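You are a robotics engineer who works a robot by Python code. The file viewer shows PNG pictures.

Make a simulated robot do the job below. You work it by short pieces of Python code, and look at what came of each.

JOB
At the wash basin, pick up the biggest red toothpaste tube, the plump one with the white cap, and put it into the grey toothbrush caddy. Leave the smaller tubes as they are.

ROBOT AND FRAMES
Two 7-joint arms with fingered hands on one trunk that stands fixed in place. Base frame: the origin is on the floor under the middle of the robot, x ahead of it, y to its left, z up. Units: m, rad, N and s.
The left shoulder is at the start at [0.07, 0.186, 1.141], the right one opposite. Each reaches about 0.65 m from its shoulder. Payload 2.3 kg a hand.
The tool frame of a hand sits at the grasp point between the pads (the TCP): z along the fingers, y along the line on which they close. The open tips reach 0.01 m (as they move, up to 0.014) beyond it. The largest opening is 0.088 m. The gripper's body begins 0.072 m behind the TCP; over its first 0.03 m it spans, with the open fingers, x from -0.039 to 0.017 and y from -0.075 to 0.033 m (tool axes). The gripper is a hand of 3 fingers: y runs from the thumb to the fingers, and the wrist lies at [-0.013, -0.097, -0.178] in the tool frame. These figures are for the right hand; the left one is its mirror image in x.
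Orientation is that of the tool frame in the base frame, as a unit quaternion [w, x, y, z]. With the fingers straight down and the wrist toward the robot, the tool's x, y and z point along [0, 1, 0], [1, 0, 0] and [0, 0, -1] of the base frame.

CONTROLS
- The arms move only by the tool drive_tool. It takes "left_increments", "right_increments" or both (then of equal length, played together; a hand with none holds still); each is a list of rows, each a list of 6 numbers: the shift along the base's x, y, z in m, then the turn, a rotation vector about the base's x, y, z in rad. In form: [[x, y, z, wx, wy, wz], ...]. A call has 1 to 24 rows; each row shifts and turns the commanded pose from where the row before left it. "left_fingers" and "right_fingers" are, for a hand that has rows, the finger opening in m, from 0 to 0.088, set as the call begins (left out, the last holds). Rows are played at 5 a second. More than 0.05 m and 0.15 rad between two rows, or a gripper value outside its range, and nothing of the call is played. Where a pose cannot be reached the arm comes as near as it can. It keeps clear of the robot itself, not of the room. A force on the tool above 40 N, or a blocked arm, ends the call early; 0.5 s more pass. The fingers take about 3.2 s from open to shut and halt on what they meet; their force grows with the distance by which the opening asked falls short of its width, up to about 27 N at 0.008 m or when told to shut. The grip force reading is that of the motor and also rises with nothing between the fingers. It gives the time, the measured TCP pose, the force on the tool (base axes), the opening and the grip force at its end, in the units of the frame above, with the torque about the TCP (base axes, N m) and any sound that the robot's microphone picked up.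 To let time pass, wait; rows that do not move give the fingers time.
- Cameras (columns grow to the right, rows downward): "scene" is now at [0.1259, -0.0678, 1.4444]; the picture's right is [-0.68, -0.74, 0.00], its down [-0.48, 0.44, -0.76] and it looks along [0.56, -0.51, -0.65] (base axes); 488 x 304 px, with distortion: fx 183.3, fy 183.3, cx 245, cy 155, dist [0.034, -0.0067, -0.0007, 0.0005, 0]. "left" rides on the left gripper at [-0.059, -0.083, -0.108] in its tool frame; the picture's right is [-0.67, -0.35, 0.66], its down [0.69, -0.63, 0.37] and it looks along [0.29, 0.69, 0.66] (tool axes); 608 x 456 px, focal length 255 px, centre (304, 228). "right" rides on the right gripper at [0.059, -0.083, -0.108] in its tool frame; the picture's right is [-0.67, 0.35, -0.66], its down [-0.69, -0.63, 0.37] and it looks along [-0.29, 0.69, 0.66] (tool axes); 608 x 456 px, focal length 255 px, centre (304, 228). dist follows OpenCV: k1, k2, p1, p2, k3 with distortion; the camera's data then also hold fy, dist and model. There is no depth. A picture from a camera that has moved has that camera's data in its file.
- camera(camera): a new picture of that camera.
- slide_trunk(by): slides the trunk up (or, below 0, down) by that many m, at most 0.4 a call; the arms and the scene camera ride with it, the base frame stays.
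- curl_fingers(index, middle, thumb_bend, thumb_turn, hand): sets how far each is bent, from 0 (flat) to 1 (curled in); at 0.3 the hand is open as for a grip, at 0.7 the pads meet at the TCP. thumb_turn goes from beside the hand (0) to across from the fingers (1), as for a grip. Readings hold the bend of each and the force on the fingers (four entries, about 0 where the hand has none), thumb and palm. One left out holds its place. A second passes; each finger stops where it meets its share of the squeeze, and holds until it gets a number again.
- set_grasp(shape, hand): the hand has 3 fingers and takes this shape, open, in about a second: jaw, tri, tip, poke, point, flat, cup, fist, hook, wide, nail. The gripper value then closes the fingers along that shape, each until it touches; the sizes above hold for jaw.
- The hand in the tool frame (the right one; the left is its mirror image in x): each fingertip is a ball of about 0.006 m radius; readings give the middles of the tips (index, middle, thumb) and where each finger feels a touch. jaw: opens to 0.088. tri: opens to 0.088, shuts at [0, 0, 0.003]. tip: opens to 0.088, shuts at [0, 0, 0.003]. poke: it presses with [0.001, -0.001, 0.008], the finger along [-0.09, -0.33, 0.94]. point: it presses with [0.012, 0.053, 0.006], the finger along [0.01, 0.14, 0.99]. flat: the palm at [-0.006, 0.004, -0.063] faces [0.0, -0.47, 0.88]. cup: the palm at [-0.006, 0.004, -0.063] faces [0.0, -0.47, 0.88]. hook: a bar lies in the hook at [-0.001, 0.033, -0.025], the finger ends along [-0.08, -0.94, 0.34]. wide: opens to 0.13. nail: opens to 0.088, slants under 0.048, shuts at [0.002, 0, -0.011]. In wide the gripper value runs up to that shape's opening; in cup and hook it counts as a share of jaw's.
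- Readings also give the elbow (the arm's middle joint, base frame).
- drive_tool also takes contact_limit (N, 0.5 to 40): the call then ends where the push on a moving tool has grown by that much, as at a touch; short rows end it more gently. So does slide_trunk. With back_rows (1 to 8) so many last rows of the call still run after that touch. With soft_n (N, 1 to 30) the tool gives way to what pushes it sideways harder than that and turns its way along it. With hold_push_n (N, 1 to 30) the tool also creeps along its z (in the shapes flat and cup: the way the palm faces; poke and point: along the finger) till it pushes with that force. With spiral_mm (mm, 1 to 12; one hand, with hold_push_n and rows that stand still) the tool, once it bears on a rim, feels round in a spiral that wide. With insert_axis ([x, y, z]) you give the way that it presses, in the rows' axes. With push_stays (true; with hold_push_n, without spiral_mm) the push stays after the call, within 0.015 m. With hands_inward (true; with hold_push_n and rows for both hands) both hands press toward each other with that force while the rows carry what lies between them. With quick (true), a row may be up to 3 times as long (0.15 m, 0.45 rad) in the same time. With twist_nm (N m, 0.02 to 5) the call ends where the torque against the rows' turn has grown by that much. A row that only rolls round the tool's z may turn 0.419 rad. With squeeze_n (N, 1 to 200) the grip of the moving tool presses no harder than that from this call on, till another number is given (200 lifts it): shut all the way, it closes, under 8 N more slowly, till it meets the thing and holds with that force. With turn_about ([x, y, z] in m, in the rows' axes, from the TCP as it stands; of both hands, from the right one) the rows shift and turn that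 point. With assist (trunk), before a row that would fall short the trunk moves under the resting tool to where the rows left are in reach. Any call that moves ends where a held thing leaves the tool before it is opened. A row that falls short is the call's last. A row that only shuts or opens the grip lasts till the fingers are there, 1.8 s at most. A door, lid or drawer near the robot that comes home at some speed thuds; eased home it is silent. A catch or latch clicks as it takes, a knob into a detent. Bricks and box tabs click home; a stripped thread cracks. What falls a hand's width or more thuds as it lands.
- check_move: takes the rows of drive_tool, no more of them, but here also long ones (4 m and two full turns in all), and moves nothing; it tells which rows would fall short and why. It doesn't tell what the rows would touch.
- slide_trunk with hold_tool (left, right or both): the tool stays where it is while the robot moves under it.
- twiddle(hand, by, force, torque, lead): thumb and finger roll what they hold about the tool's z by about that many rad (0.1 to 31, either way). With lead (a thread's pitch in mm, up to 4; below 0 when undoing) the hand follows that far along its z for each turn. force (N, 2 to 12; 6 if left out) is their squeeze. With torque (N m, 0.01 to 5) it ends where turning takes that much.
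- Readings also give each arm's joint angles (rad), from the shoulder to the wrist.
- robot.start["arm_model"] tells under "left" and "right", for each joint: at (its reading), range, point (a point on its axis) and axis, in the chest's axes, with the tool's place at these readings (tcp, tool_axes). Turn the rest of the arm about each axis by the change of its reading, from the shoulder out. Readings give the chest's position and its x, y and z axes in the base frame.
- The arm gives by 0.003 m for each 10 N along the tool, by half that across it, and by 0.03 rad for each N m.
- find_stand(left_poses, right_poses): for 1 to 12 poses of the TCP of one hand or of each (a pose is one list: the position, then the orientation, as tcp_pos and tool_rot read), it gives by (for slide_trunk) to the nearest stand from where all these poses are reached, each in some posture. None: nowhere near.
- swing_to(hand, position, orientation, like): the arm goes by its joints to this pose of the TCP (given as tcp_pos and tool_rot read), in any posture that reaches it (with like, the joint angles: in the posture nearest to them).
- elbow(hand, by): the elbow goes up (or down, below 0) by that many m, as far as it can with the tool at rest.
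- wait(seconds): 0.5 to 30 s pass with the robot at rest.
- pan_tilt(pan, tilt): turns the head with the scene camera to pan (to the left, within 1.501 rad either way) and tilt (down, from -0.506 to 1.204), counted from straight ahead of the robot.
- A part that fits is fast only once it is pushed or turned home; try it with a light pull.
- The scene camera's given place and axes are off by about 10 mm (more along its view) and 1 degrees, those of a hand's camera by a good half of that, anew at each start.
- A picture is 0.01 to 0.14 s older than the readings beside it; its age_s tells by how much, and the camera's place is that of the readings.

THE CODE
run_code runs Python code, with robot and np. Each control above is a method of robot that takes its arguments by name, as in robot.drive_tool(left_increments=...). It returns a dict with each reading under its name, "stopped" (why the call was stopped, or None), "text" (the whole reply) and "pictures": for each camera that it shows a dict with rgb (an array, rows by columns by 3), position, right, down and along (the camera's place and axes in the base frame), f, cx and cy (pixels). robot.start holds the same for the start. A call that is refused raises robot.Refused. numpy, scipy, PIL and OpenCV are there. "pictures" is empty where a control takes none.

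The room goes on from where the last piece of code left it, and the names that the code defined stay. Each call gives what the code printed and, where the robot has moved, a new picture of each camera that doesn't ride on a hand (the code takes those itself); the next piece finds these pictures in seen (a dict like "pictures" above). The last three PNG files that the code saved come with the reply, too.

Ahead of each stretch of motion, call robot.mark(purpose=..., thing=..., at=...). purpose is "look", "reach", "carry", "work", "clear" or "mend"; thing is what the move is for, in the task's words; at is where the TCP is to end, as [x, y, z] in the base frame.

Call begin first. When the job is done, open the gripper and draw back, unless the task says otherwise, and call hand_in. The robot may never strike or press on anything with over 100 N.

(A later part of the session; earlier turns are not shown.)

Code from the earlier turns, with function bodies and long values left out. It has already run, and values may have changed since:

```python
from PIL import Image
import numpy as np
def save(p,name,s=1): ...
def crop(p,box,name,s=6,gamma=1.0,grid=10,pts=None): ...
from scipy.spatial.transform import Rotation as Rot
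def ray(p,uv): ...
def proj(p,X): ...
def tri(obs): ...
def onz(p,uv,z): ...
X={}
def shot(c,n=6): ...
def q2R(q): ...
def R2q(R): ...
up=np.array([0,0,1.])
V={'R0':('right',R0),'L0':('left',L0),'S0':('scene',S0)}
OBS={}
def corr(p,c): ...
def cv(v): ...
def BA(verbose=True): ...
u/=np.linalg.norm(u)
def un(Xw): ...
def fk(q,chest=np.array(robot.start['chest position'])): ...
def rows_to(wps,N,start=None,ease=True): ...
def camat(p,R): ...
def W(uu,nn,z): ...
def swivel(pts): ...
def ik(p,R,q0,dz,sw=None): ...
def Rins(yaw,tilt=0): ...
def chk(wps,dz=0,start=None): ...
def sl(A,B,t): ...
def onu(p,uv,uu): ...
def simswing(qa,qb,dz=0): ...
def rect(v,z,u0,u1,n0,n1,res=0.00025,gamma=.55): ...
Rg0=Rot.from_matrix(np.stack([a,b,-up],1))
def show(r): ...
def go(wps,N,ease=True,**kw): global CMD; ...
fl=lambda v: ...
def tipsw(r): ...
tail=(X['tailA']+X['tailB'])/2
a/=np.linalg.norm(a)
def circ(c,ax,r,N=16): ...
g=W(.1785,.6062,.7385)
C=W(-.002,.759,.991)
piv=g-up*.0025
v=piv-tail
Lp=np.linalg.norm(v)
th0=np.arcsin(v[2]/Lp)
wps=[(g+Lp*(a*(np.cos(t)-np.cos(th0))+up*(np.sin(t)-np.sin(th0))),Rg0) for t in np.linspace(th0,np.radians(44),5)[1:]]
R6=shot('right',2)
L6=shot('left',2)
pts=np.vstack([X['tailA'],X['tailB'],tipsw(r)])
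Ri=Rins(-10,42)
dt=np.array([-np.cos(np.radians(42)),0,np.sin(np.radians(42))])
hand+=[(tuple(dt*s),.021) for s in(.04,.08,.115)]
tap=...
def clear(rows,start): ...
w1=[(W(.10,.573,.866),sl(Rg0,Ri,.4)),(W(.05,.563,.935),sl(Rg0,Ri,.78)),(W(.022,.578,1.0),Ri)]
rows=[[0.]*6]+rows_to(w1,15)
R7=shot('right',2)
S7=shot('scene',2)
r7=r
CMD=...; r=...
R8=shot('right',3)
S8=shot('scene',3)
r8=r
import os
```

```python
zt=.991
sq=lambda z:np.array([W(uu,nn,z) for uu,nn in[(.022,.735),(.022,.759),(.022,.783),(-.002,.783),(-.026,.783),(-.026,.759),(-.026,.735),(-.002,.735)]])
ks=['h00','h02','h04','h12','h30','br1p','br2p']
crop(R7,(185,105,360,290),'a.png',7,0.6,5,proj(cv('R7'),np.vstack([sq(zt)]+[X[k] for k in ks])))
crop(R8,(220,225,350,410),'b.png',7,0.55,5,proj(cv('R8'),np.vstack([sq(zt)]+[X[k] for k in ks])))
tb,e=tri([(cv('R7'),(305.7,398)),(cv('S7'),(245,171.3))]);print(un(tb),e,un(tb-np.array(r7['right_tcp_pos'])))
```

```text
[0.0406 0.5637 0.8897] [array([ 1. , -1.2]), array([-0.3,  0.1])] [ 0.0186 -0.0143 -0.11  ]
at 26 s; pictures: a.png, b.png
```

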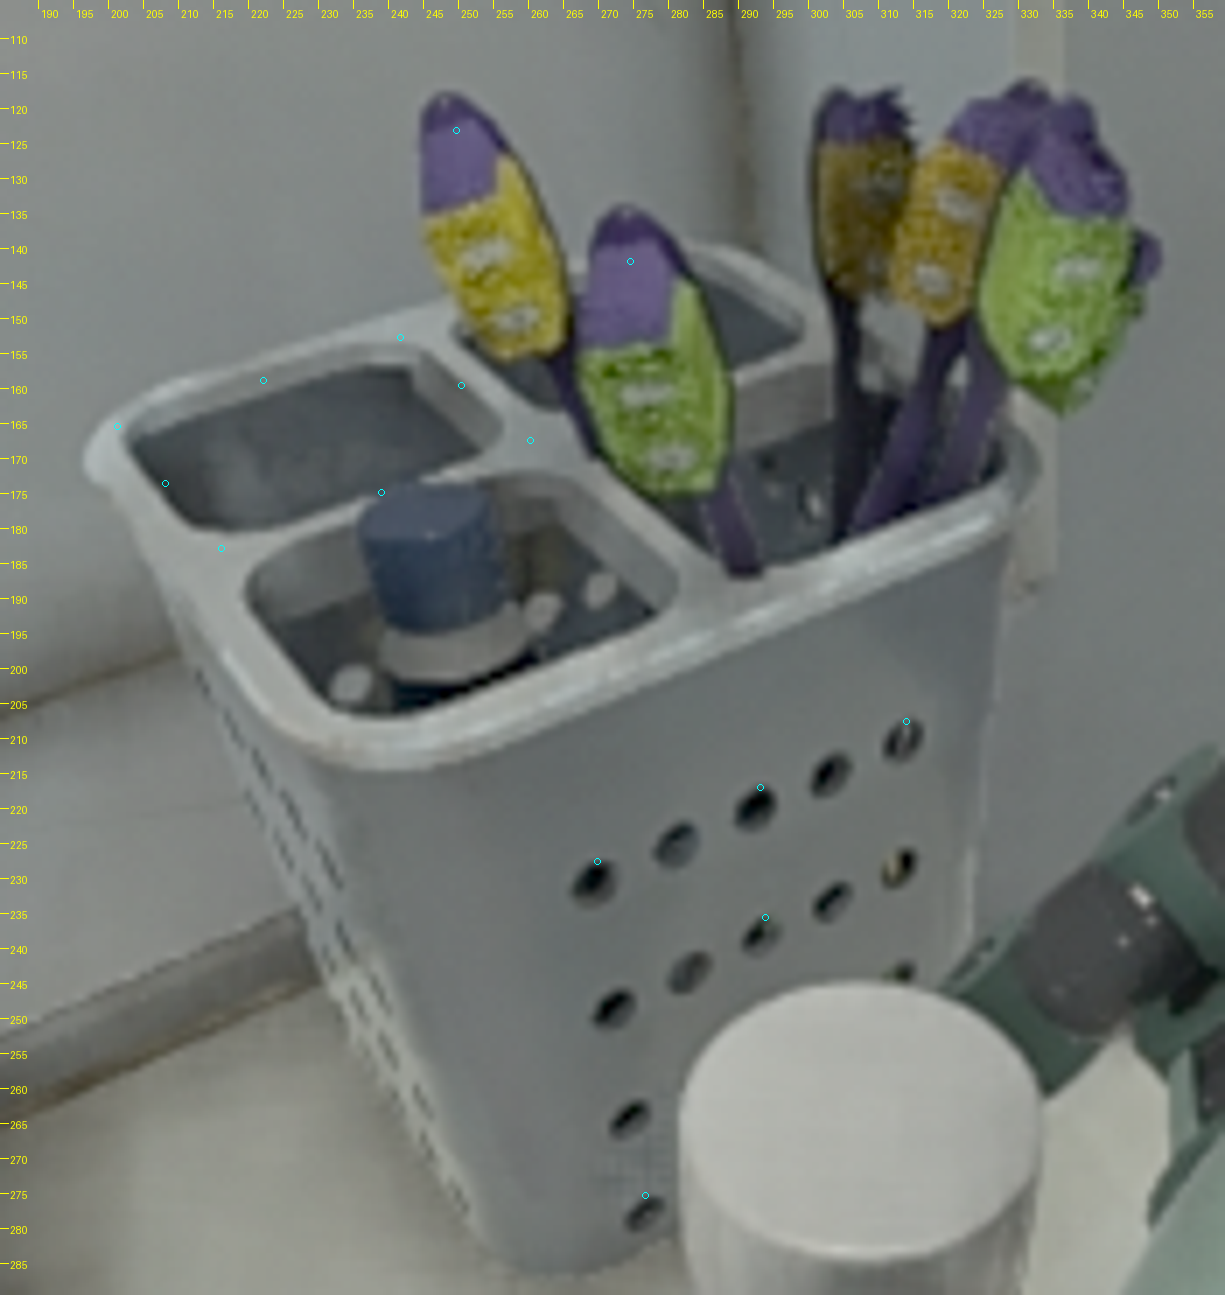

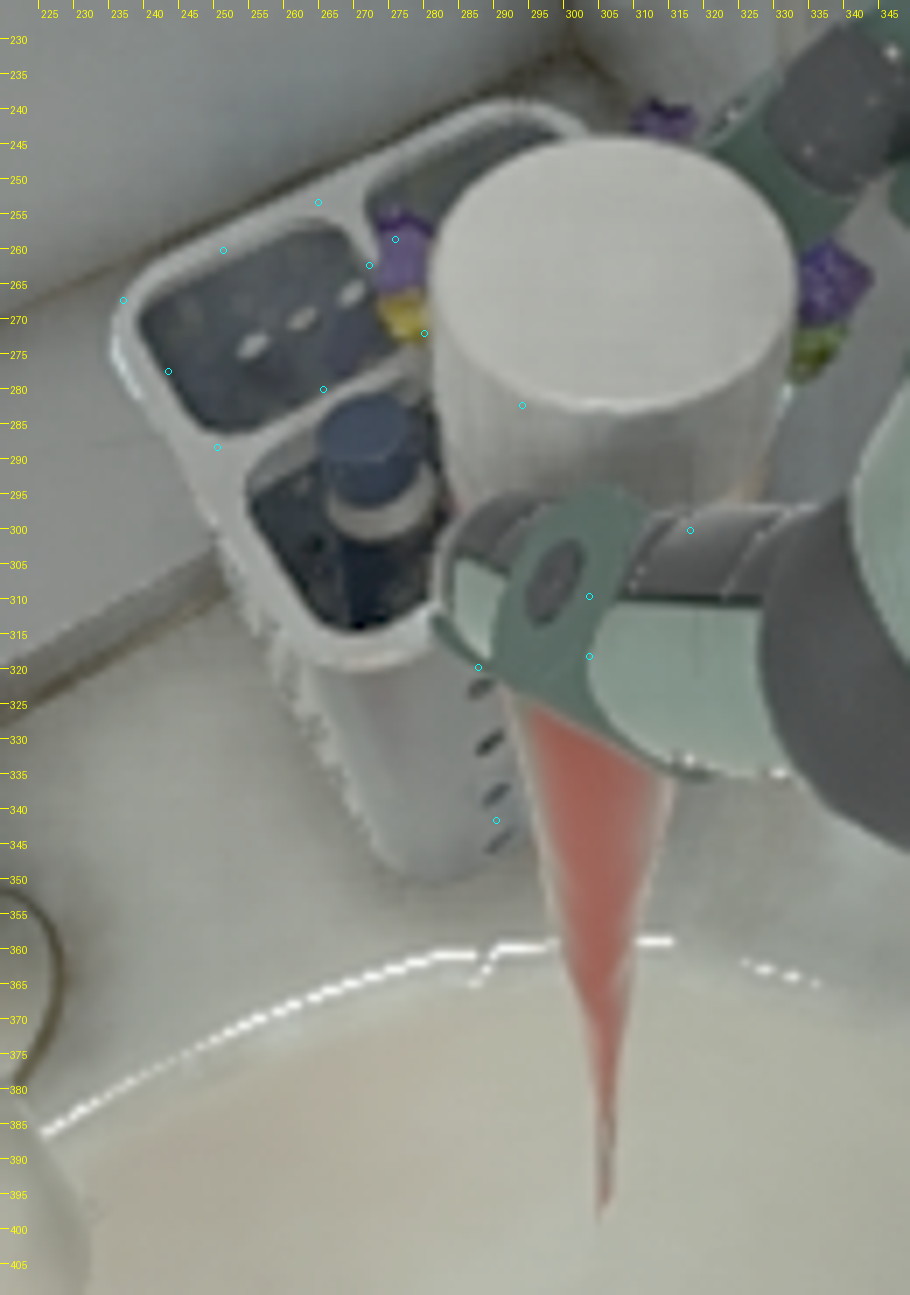

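```python
for k,uv in{'h00':(269.3,230.5),'h02':(292.4,220),'h04':(313.4,210.2),'h12':(293.2,238),'h30':(276.5,277.7)}.items():OBS[k]['R7']=uv
for k,uv in{'h00':(288,322.6),'h30':(290.7,344.6)}.items():OBS[k]['R8']=uv
OBS['br2top']={'R7':(248.5,118),'R1':(324.7,232.7),'R8':(276.5,254)}
OBS['br1top']={'R7':(274,134),'R1':(321.5,250)}
OBS['bluetop']={'R7':(245.3,177.3),'R8':(271.5,286),'R1':(294,243.5)}
OBS['drainc']['R6']=(264,301);OBS['drainc']['R7']=(234,438.5)
BA(False)
for k in['h00','h04','h30','h34','br1top','br2top','bluetop','drainc','cap_end']:print(k,X[k],un(X[k]),{v:round(float(np.linalg.norm(proj(cv(v),X[k])[0]-uv)),1) for v,uv in OBS[k].items()})
Image.fromarray(np.vstack([np.hstack([rect(v,.989,-.08,.05,.66,.805) for v in vs]) for vs in(('R0','R1'),('R7','R8'))])).save('a.png')
def tailB(v,r,uv):
    o,d=ray(cv(v),uv);pv=np.array(r['right_tcp_pos'])+q2R(r['right_tool_rot']).apply([0,0,.003])
    w=o-pv;bb=w@d;s=-bb+np.sqrt(bb*bb-w@w+.118**2);return o+s*d-np.array(r['right_tcp_pos'])
print('tailB',un(tailB('R8',r8,(305.3,398.5))))
o,d=ray(cv('R8'),(307,263.3));p8=np.array(r8['right_tcp_pos']);print('cam',un(o-p8))
for h in(.014,.017,.02):
    cc=onz(cv('R8'),(307,263),p8[2]+h);q=proj(cv('R8'),circ(cc,up,.0128,64));print(un(cc-p8),np.ptp(q,axis=0))
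for uv in[(305.3,398.5),(306.5,375),(312,345)]:print(uv,un(onz(cv('R8'),uv,p8[2]-.1175)-p8))
```

```text
{'right': array([-0.0029, -0.0016,  0.0038,  0.0108, -0.0172, -0.0019]), 'left': array([ 0.0014, -0.0034, -0.0005, -0.0051,  0.0082,  0.0022]), 'scene': array([ 0.0049,  0.0008, -0.0077, -0.0073,  0.0097,  0.0245])} 93.12907211300534
h00 [ 0.4864 -0.4771  0.955 ] [-0.0002  0.6813  0.955 ] {'R0': 0.7, 'R1': 0.8, 'S3': 0.1, 'R2': 0.3, 'R7': 0.5, 'R8': 0.5}
h04 [ 0.4501 -0.517   0.9535] [-0.0541  0.6833  0.9535] {'R0': 0.3, 'R1': 0.5, 'S3': 0.1, 'R2': 0.2, 'R7': 0.3}
h30 [ 0.492  -0.483   0.8748] [-0.0005  0.6895  0.8748] {'R0': 0.5, 'R1': 0.6, 'S3': 0.2, 'R2': 0.2, 'R7': 0.2, 'R8': 0.5}
h34 [ 0.4556 -0.5218  0.8739] [-0.0537  0.6906  0.8739] {'R0': 0.4, 'R1': 0.3, 'S3': 0.1, 'R2': 0.2}
br1top [ 0.4716 -0.4842  1.046 ] [-0.0156  0.6757  1.046 ] {'R7': 0.6, 'R1': 1.7}
br2top [ 0.5038 -0.5174  1.0473] [-0.0168  0.722   1.0473] {'R7': 0.1, 'R1': 0.9, 'R8': 1.6}
bluetop [ 0.5124 -0.503   0.9975] [-0.0005  0.718   0.9975] {'R7': 0.3, 'R8': 0.5, 'R1': 1.1}
drainc [ 0.5342 -0.3537  0.7108] [0.1214 0.629  0.7108] {'R2': 5.3, 'R3': 4.4, 'R6': 1.7, 'R7': 1.4}
cap_end [ 0.5714 -0.2814  0.7393] [0.1991 0.605  0.7393] {'R0': 0.7, 'L0': 0.1, 'S0': 0.6, 'R1': 0.6, 'R2': 1.1, 'R3': 0.1}
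tailB [ 0.021  -0.0132 -0.1174]
cam [ 0.0471 -0.0758  0.1145]
[0.0002 0.0015 0.014 ] [48.7951 36.8698]
[ 0.0016 -0.0008  0.017 ] [50.308  38.0175]
[ 0.003  -0.0032  0.02  ] [51.9178 39.2394]
(305.3, 398.5) [ 0.021  -0.0132 -0.1175]
(306.5, 375) [ 0.0105  0.0003 -0.1175]
(312, 345) [-0.0079  0.018  -0.1175]
at 26 s; pictures: a.png
```

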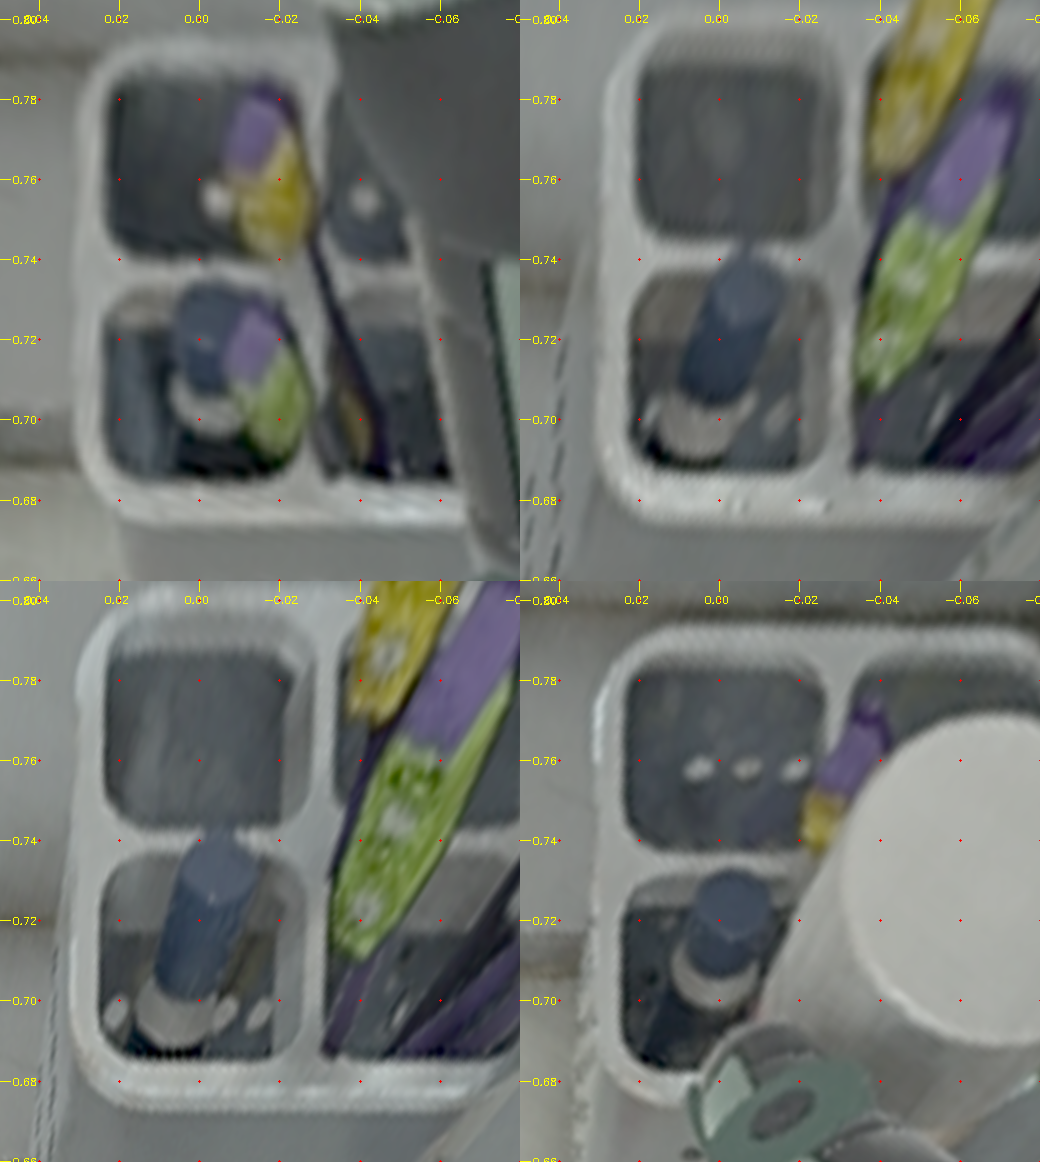

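```python
del OBS['drainc']['R2'],OBS['drainc']['R3']
for k in('FL_lf','BL_lf','br1top','spout'):OBS.pop(k)
BA(False)
for k in['h00','h04','h30','h34','br2top','bluetop','drainc','cap_end']:print(k,X[k],un(X[k]),{v:round(float(np.linalg.norm(proj(cv(v),X[k])[0]-uv)),1) for v,uv in OBS[k].items()})
Image.fromarray(np.vstack([np.hstack([rect(v,.992,-.08,.05,.66,.805) for v in vs]) for vs in(('R0','R1'),('R7','R8'))])).save('a.png')
print('tailB',un(tailB('R8',r8,(305.3,398.5))))
for h in(.014,.017,.02):
    cc=onz(cv('R8'),(307,263),p8[2]+h);q=proj(cv('R8'),circ(cc,up,.0128,64));print(un(cc-p8),np.ptp(q,axis=0))
for uv in[(305.3,398.5),(306.5,375),(312,345)]:print(uv,un(onz(cv('R8'),uv,p8[2]-.1175)-p8))
print('mirror corner',un(tri([(cv('R8'),(217,130)),(cv('R1'),(389,159))])[0]))
```

```text
{'right': array([-0.003 , -0.0025,  0.0046,  0.0085, -0.0167, -0.0016]), 'left': array([ 0.0014, -0.0031,  0.0013, -0.0034,  0.0099,  0.0026]), 'scene': array([ 0.0033,  0.0008, -0.0074, -0.007 ,  0.0122,  0.0246])} 59.958408537188284
h00 [ 0.4864 -0.4774  0.9551] [-0.0004  0.6816  0.9551] {'R0': 0.7, 'R1': 0.8, 'S3': 0.0, 'R2': 0.3, 'R7': 0.4, 'R8': 0.6}
h04 [ 0.4502 -0.5173  0.9534] [-0.0542  0.6836  0.9534] {'R0': 0.3, 'R1': 0.5, 'S3': 0.1, 'R2': 0.3, 'R7': 0.3}
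h30 [ 0.492  -0.4832  0.8749] [-0.0006  0.6896  0.8749] {'R0': 0.6, 'R1': 0.6, 'S3': 0.2, 'R2': 0.3, 'R7': 0.2, 'R8': 0.6}
h34 [ 0.4557 -0.5223  0.8737] [-0.0539  0.691   0.8737] {'R0': 0.5, 'R1': 0.3, 'S3': 0.1, 'R2': 0.2}
br2top [ 0.5038 -0.518   1.0471] [-0.0172  0.7224  1.0471] {'R7': 0.1, 'R1': 1.0, 'R8': 1.6}
bluetop [ 0.5123 -0.5034  0.9975] [-0.0008  0.7182  0.9975] {'R7': 0.2, 'R8': 0.5, 'R1': 1.2}
drainc [ 0.5346 -0.3533  0.7087] [0.122  0.6291 0.7087] {'R6': 0.4, 'R7': 0.7}
cap_end [ 0.5721 -0.2822  0.7383] [0.199  0.6061 0.7383] {'R0': 0.6, 'L0': 0.0, 'S0': 0.6, 'R1': 0.5, 'R2': 0.9, 'R3': 0.1}
tailB [ 0.0207 -0.0126 -0.1175]
[-0.0002  0.0022  0.014 ] [48.8229 36.9674]
[ 0.0011 -0.0001  0.017 ] [50.3342 38.1163]
[ 0.0025 -0.0024  0.02  ] [51.9421 39.3394]
(305.3, 398.5) [ 0.0207 -0.0126 -0.1175]
(306.5, 375) [ 0.0102  0.0008 -0.1175]
(312, 345) [-0.0082  0.0185 -0.1175]
mirror corner [-0.0233  0.8455  1.1729]
at 26 s; pictures: a.png
```

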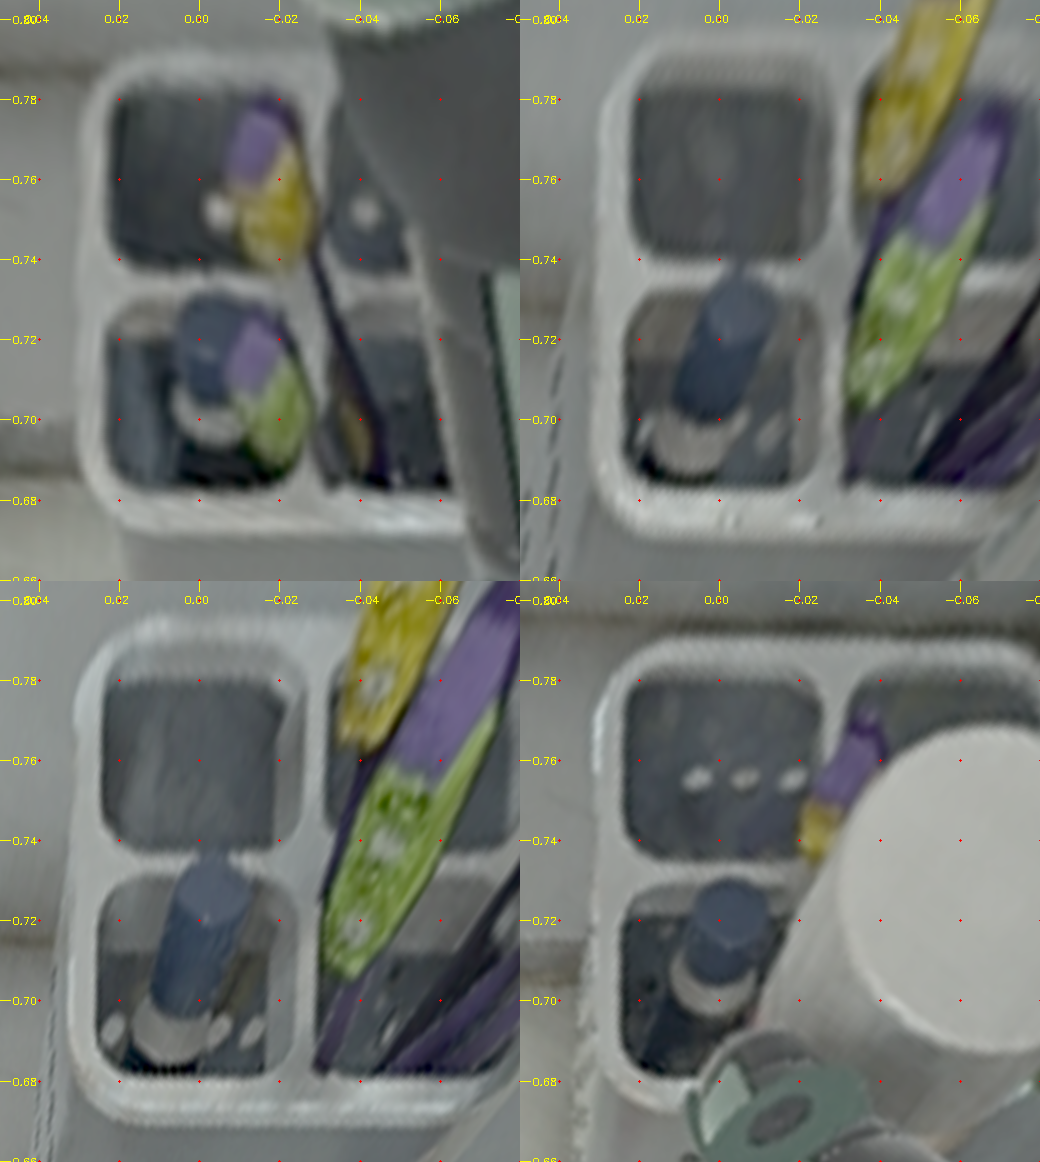

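```python
v0=W(.0075,.0025,-.1175);v1=W(-.003,-.003,-.1175)
ax=np.cross(v0,v1)/np.linalg.norm(v0)/np.linalg.norm(v1)
Ri2=Rot.from_rotvec(ax)*Ri;print(np.degrees(np.linalg.norm(ax)),Ri2.apply([0,0,1]))
TL={k:Ri.inv().apply(W(*v)) for k,v in dict(B=(.0207,-.0126,-.1175),A=(-.0065,.0175,-.1175)).items()}
hov=W(.002,.762,1.127)
w2=[(W(.028,.67,1.176),sl(Ri,Ri2,.5)),(W(.022,.745,1.16),Ri2),(hov,Ri2)]
rows=rows_to(w2,12);print(clear(rows,CMD).round(3))
ok=chk(w2+[(hov-up*.095,Ri2)]);print(ok)
print(clear(rows_to([(hov-up*.095,Ri2)],4,start=[hov,Ri2]),[hov,Ri2]).round(3))
if ok.startswith('every'):
    robot.mark(purpose='carry',thing='biggest red toothpaste tube',at=fl(hov-up*.087))
    r=go(w2,12);r9=r
    R9=shot('right',3);V['R9']=('right',R9);S9=shot('scene',3);V['S9']=('scene',S9)
    tw=lambda r:np.array(r['right_tcp_pos'])+q2R(r['right_tool_rot']).apply(np.array([TL['A'],TL['B']]))
    t=tw(r);t2=t.copy();t2[:,2]=.993
    crop(R9,(200,220,420,456),'a.png',5,0.55,10,proj(cv('R9'),np.vstack([sq(.993)+u*.001,t,t2])))
    crop(S9,(215,100,305,190),'b.png',10,0.7,5,proj(cv('S9'),t))
```

```text
5.76347478985704 [ 0.6649 -0.15   -0.7317]
[[ 0.023  0.588  1.171  0.022  0.588  1.053  0.056]
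 [ 0.024  0.602  1.172  0.022  0.601  1.054  0.052]
 [ 0.025  0.619  1.174  0.022  0.618  1.056  0.049]
 [ 0.026  0.639  1.175  0.023  0.637  1.057  0.049]
 [ 0.028  0.661  1.176  0.023  0.658  1.058  0.049]
 [ 0.029  0.685  1.176  0.023  0.682  1.058  0.047]
 [ 0.029  0.709  1.174  0.021  0.705  1.057  0.051]
 [ 0.027  0.729  1.169  0.018  0.725  1.052  0.052]
 [ 0.022  0.745  1.16   0.012  0.739  1.043  0.058]
 [ 0.015  0.753  1.149  0.005  0.748  1.031  0.066]
 [ 0.008  0.759  1.137 -0.003  0.753  1.019  0.074]
 [ 0.002  0.762  1.127 -0.008  0.757  1.01   0.078]]
every row is in reach
[[ 0.002  0.762  1.108 -0.008  0.757  0.99   0.076]
 [ 0.002  0.762  1.08  -0.008  0.757  0.962  0.068]
 [ 0.002  0.762  1.051 -0.008  0.757  0.934  0.048]
 [ 0.002  0.762  1.032 -0.008  0.757  0.915  0.033]]
stopped None t 29.3
  right_tcp_pos [0.5459, -0.5311, 1.127]
  right_tool_rot [0.053, 0.928, -0.072, 0.362]
  right_wrist_force [0.1, 0.5, 0.5]
  right_moment [0.0, 0.0, 0.0]
  right_gripper_width 0.0199
  right_grasp_force 9.8
  right_shape tip
  right_bend [0.6, 1.0, 0.62, 1.0]
  right_finger forces [10.1, 0.1, 0.0, 0.1, 9.4, 0.0]
  right_fingertips [[-0.0002, 0.016, 0.0042], [-0.0079, -0.0017, -0.0496], [0.0, -0.0157, 0.0024]]
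  right_joint angles [2.011, 0.853, 0.803, 0.812, 1.173, 0.929, -0.97]
  right_elbow [0.2232, -0.3467, 1.2575]
  chest position [0.0058, -0.003, 1.2016]
 + right_touch [[-0.0002, 0.0143, 0.0032], None, [-0.0001, -0.0123, 0.0024]]
 + right joints allow a turn about the tool's z of [0.175, -1.745]
  un [0.0029 0.7616 1.127 ]
right noise 2.0459722540181833
scene noise 1.0913714089819422
at 29 s; pictures: scene, a.png, b.png
```

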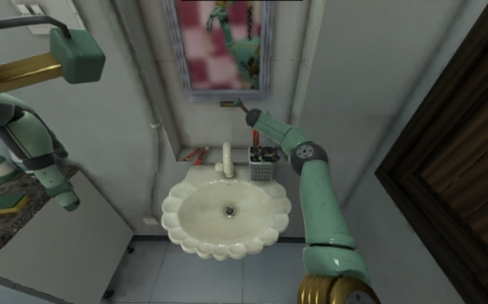

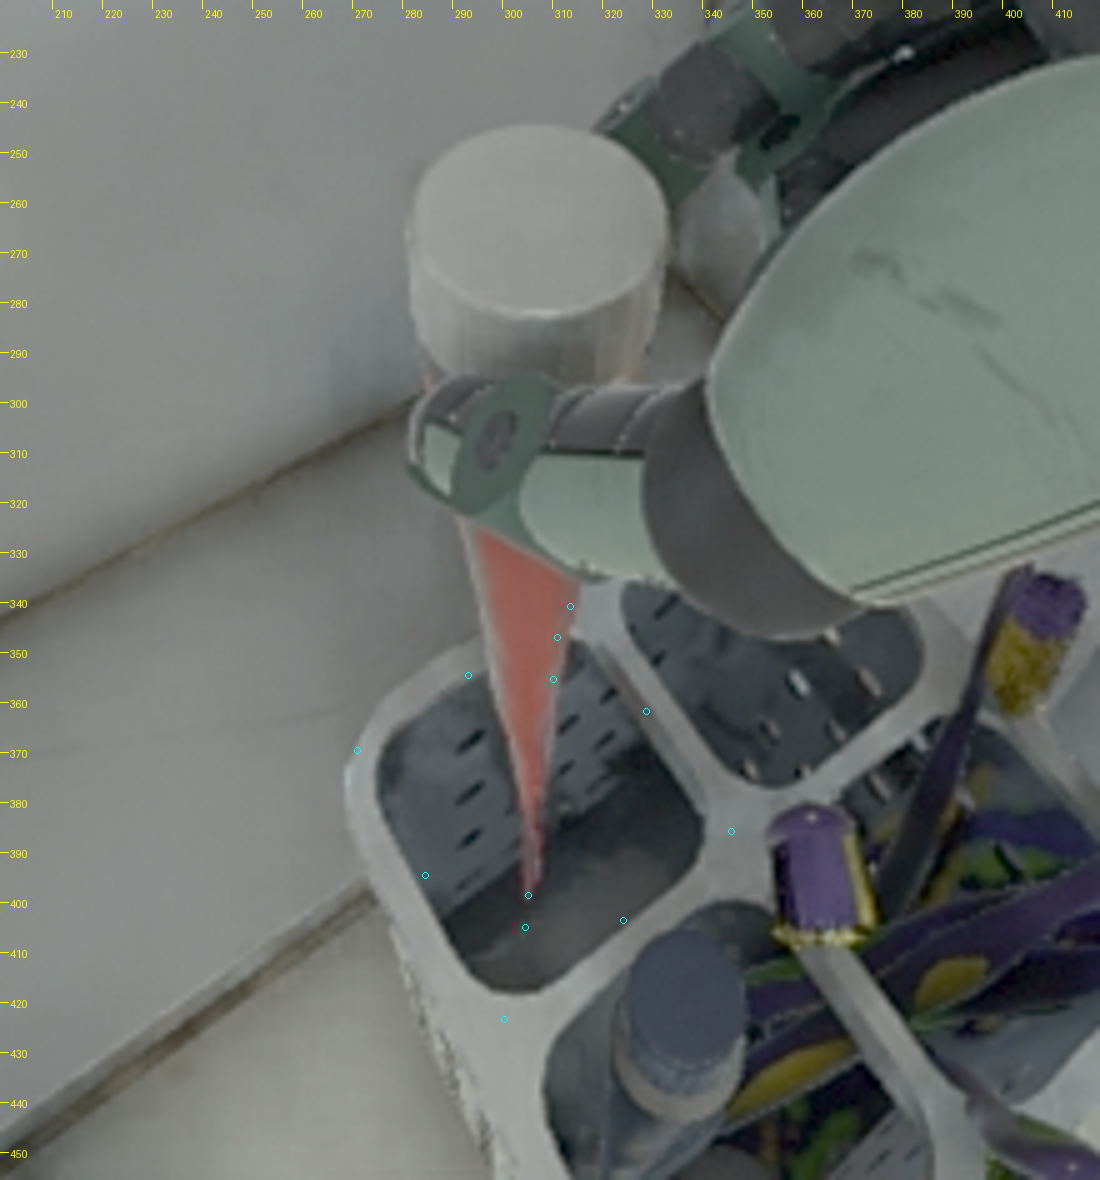

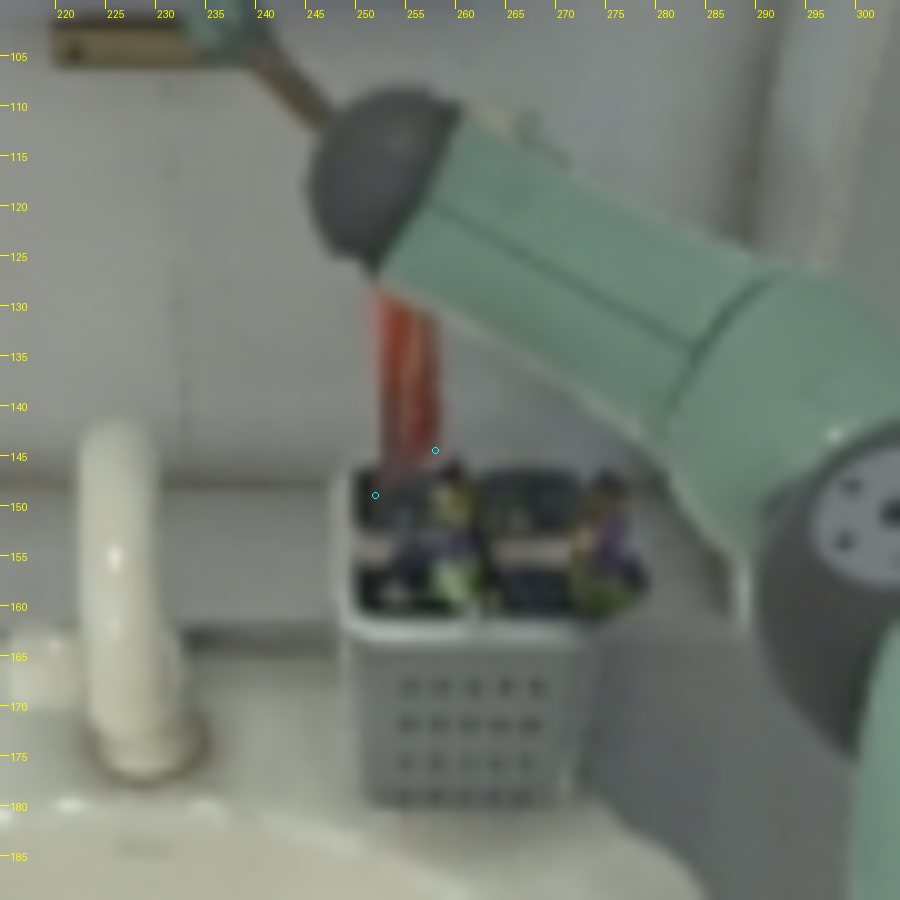

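```python
bt,e=tri([(cv('R7'),(248.5,119)),(cv('R8'),(276.5,255)),(cv('R9'),(362,383))]);print(un(bt),e)
low=W(.002,.763,1.040);print('brush top in tool frame',Ri2.inv().apply(bt-low))
r=go([(low,Ri2)],14,ease=False,contact_limit=3);r10=r
R10=shot('right',3);V['R10']=('right',R10);S10=shot('scene',3);V['S10']=('scene',S10)
crop(R10,(180,170,480,456),'a.png',4,0.55,10,proj(cv('R10'),np.vstack([sq(.993)+u*.001,tw(r),bt])))
crop(S10,(215,100,305,190),'b.png',10,0.7,5)
```

```text
[-0.0174  0.7206  1.0467] [array([ 1.2, -0.1]), array([-0.8,  0. ]), array([-0. ,  0.3])]
brush top in tool frame [-0.0288 -0.0078 -0.0364]
stopped None t 33.3
  right_tcp_pos [0.5466, -0.5331, 1.0411]
  right_tool_rot [0.053, 0.928, -0.072, 0.362]
  right_wrist_force [-0.2, 0.1, -0.5]
  right_moment [0.02, 0.02, -0.03]
  right_gripper_width 0.0199
  right_grasp_force 10.3
  right_shape tip
  right_bend [0.6, 1.0, 0.62, 1.0]
  right_finger forces [10.2, 0.0, 0.0, 0.1, 9.4, 0.0]
  right_fingertips [[-0.0002, 0.016, 0.0042], [-0.0079, -0.0017, -0.0496], [0.0, -0.0157, 0.0024]]
  right_joint angles [1.778, 0.836, 0.761, 0.789, 1.091, 0.768, -0.724]
  right_elbow [0.2352, -0.3455, 1.2184]
  chest position [0.006, -0.0031, 1.2016]
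 + right_touch [[0.0002, 0.0139, 0.0036], None, [-0.0001, -0.0125, 0.0025]]
 + right joints allow a turn about the tool's z of [0.175, -1.047]
  un [0.002  0.7635 1.0411]
right noise 3.2937141164337103
scene noise 1.0928424351072743
at 33 s; pictures: scene, a.png, b.png
```

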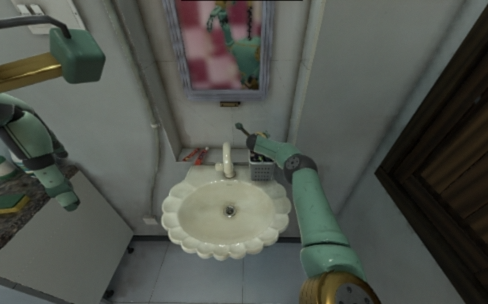

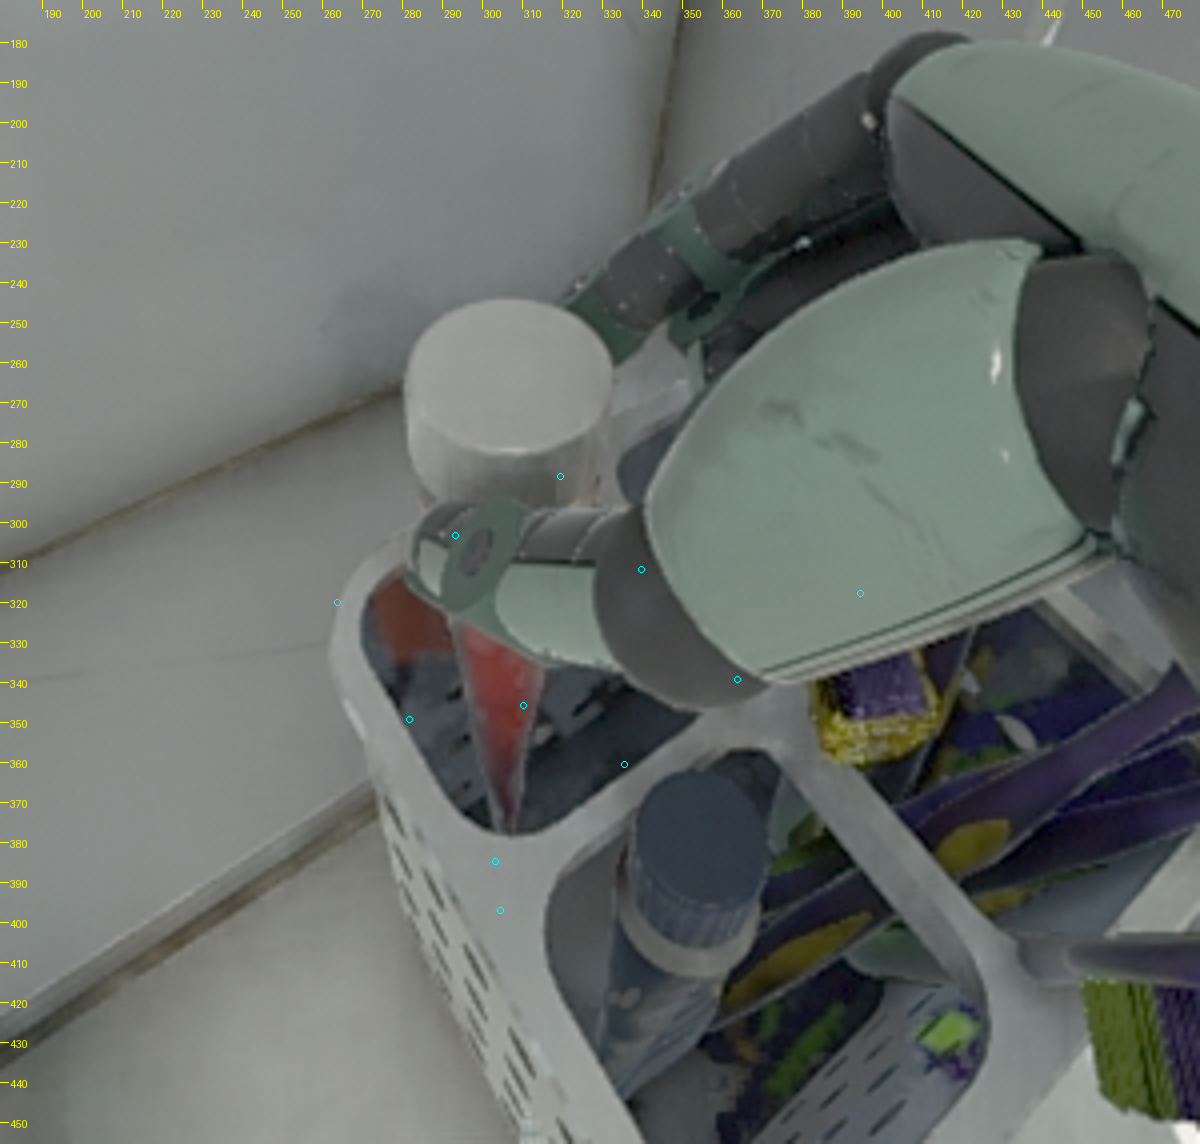

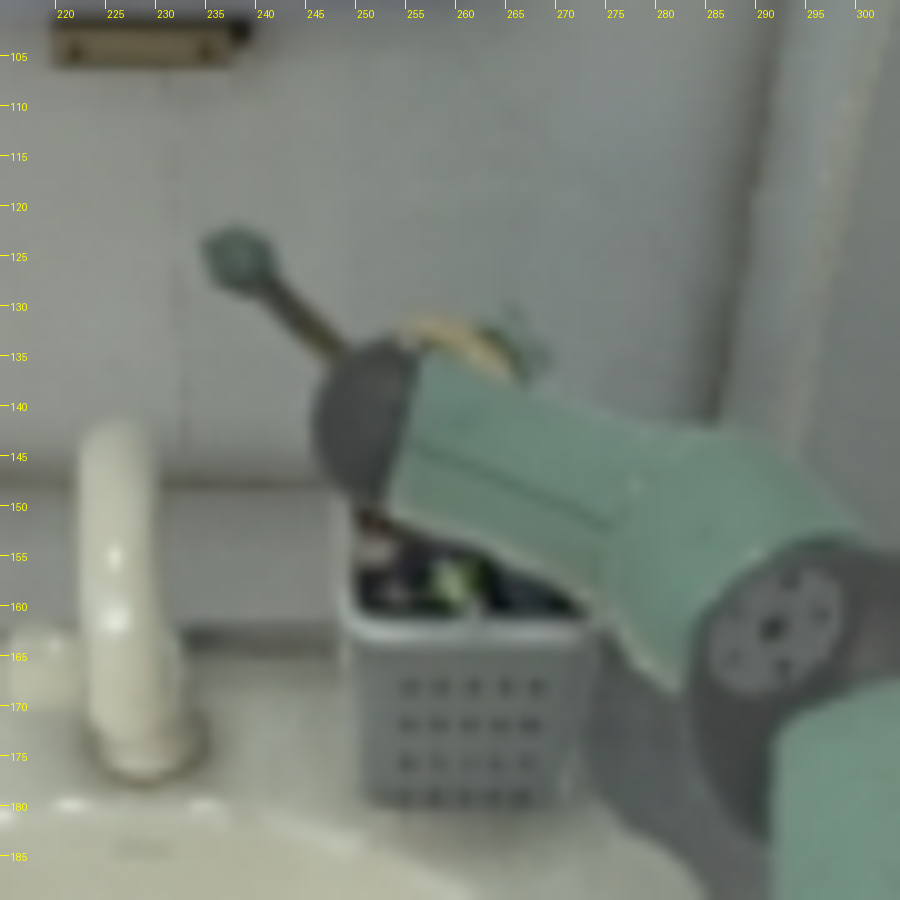

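```python
end=W(.0,.63,1.17)
robot.mark(purpose='clear',thing='biggest red toothpaste tube',at=fl(end))
r=robot.drive_tool(right_increments=[[0]*6]*3,right_fingers=0.038);show(r);print(r['text'][-400:])
R11=shot('right',3);V['R11']=('right',R11)
crop(R11,(180,170,480,456),'a.png',4,0.55,10,proj(cv('R11'),np.vstack([sq(.993)+u*.001,bt])))
```

```text
stopped None t 34.9
  right_tcp_pos [0.5464, -0.5327, 1.0406]
  right_tool_rot [0.053, 0.928, -0.072, 0.362]
  right_wrist_force [0.4, 0.5, -0.7]
  right_moment [0.02, 0.01, 0.04]
  right_gripper_width 0.0384
  right_grasp_force 0.1
  right_shape tip
  right_bend [0.53, 0.93, 0.53, 1.0]
  right_finger forces [0.0, 0.1, 0.0, 0.0, 0.0, 0.0]
  right_fingertips [[0.0005, 0.025, 0.0029], [-0.0075, -0.0035, -0.0403], [0.0002, -0.026, 0.0031]]
  right_joint angles [1.777, 0.836, 0.761, 0.789, 1.089, 0.766, -0.723]
  right_elbow [0.2352, -0.3455, 1.2184]
  chest position [0.0058, -0.0028, 1.2016]
 + left_mean force [-0.01, 0.18, 0.06]
 + right_mean force [-0.04, 0.01, -0.3]
 + right joints allow a turn about the tool's z of [0.175, -1.047]
  un [0.0021 0.7631 1.0406]
, [0.0002, -0.026, 0.0031]]
right_joint angles: [1.777, 0.836, 0.761, 0.789, 1.089, 0.766, -0.723]
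right_elbow: [0.2352, -0.3455, 1.2184]
right joints allow a turn about the tool's z of: [0.175, -1.047]
trunk travel left (down, up): [-0.759, 0.081]
chest position: [0.0058, -0.0028, 1.2016]
chest axes: [[1.0, 0.0, -0.0047], [0.0, 1.0, 0.0034], [0.0047, -0.0034, 1.0]]
head pan, tilt: [-0.744, 0.703]
right noise 2.1045100670225163
at 35 s; pictures: scene, a.png
```

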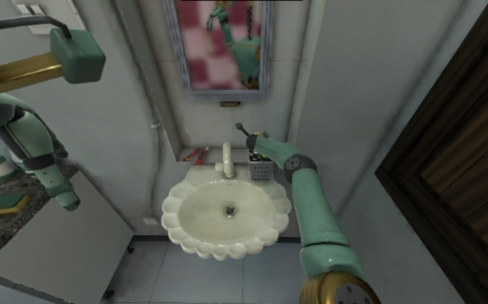

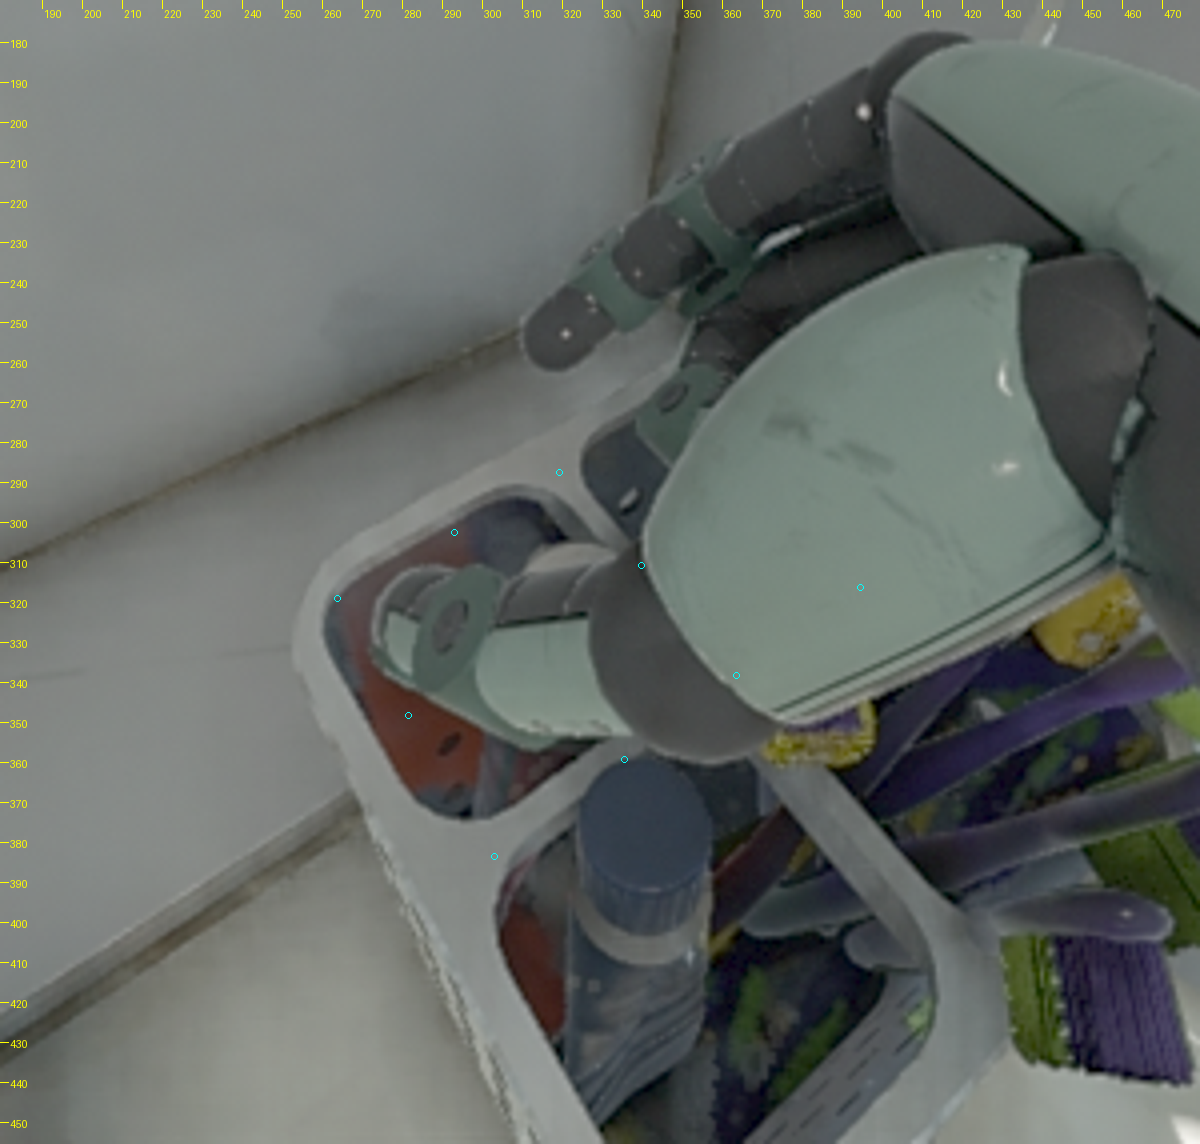

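```python
R12=shot('right',3);V['R12']=('right',R12);S12=shot('scene',4);V['S12']=('scene',S12)
gm=lambda p,g=.55:((p['rgb']/255.)**g*255).astype(np.uint8)
Image.fromarray(np.vstack([gm(p)[200:,150:] for p in(R10,R12)])).resize((458*3,512*3),Image.BICUBIC).save('a.png')
Image.fromarray(np.hstack([gm(p,.7)[135:195,235:290] for p in(S9,S10,S12)])).resize((165*10,600),Image.BICUBIC).save('b.png')
print(np.abs(R12['rgb'].astype(float)-R11['rgb']).mean());print(r['text'])
```

```text
right noise 1.1130194804693205
scene noise 1.090402081020706
3.7715871710526314
t: 34.9
left_tcp_pos: [0.366, -0.02, 1.3568]
left_tool_rot: [-0.001, 0.707, 0.707, 0.0]
left_wrist_force: [-0.5, 0.2, 0.3]
left_mean force: [-0.01, 0.18, 0.06]
left_moment: [-0.01, 0.01, 0.0]
left_gripper_width: 0.0876
left_grasp_force: 0.1
left_shape: jaw
left_bend: [0.3, 0.3, 0.3, 0.97]
left_finger forces: [0.1, 0.0, 0.0, 0.1, 0.0, 0.0]
left_fingertips: [[-0.0051, 0.0491, 0.002], [0.0088, 0.0498, 0.0033], [-0.0002, -0.0506, 0.0004]]
left_joint angles: [2.651, -0.126, 1.478, 0.691, 1.962, 1.806, -2.297]
left_elbow: [0.1744, 0.1364, 1.3975]
right_tcp_pos: [0.5464, -0.5327, 1.0406]
right_tool_rot: [0.053, 0.928, -0.072, 0.362]
right_wrist_force: [0.4, 0.5, -0.7]
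right_mean force: [-0.04, 0.01, -0.3]
right_moment: [0.02, 0.01, 0.04]
right_gripper_width: 0.0384
right_grasp_force: 0.1
right_shape: tip
right_bend: [0.53, 0.93, 0.53, 1.0]
right_finger forces: [0.0, 0.1, 0.0, 0.0, 0.0, 0.0]
right_fingertips: [[0.0005, 0.025, 0.0029], [-0.0075, -0.0035, -0.0403], [0.0002, -0.026, 0.0031]]
right_joint angles: [1.777, 0.836, 0.761, 0.789, 1.089, 0.766, -0.723]
right_elbow: [0.2352, -0.3455, 1.2184]
right joints allow a turn about the tool's z of: [0.175, -1.047]
trunk travel left (down, up): [-0.759, 0.081]
chest position: [0.0058, -0.0028, 1.2016]
chest axes: [[1.0, 0.0, -0.0047], [0.0, 1.0, 0.0034], [0.0047, -0.0034, 1.0]]
head pan, tilt: [-0.744, 0.703]
at 35 s; pictures: a.png, b.png
```

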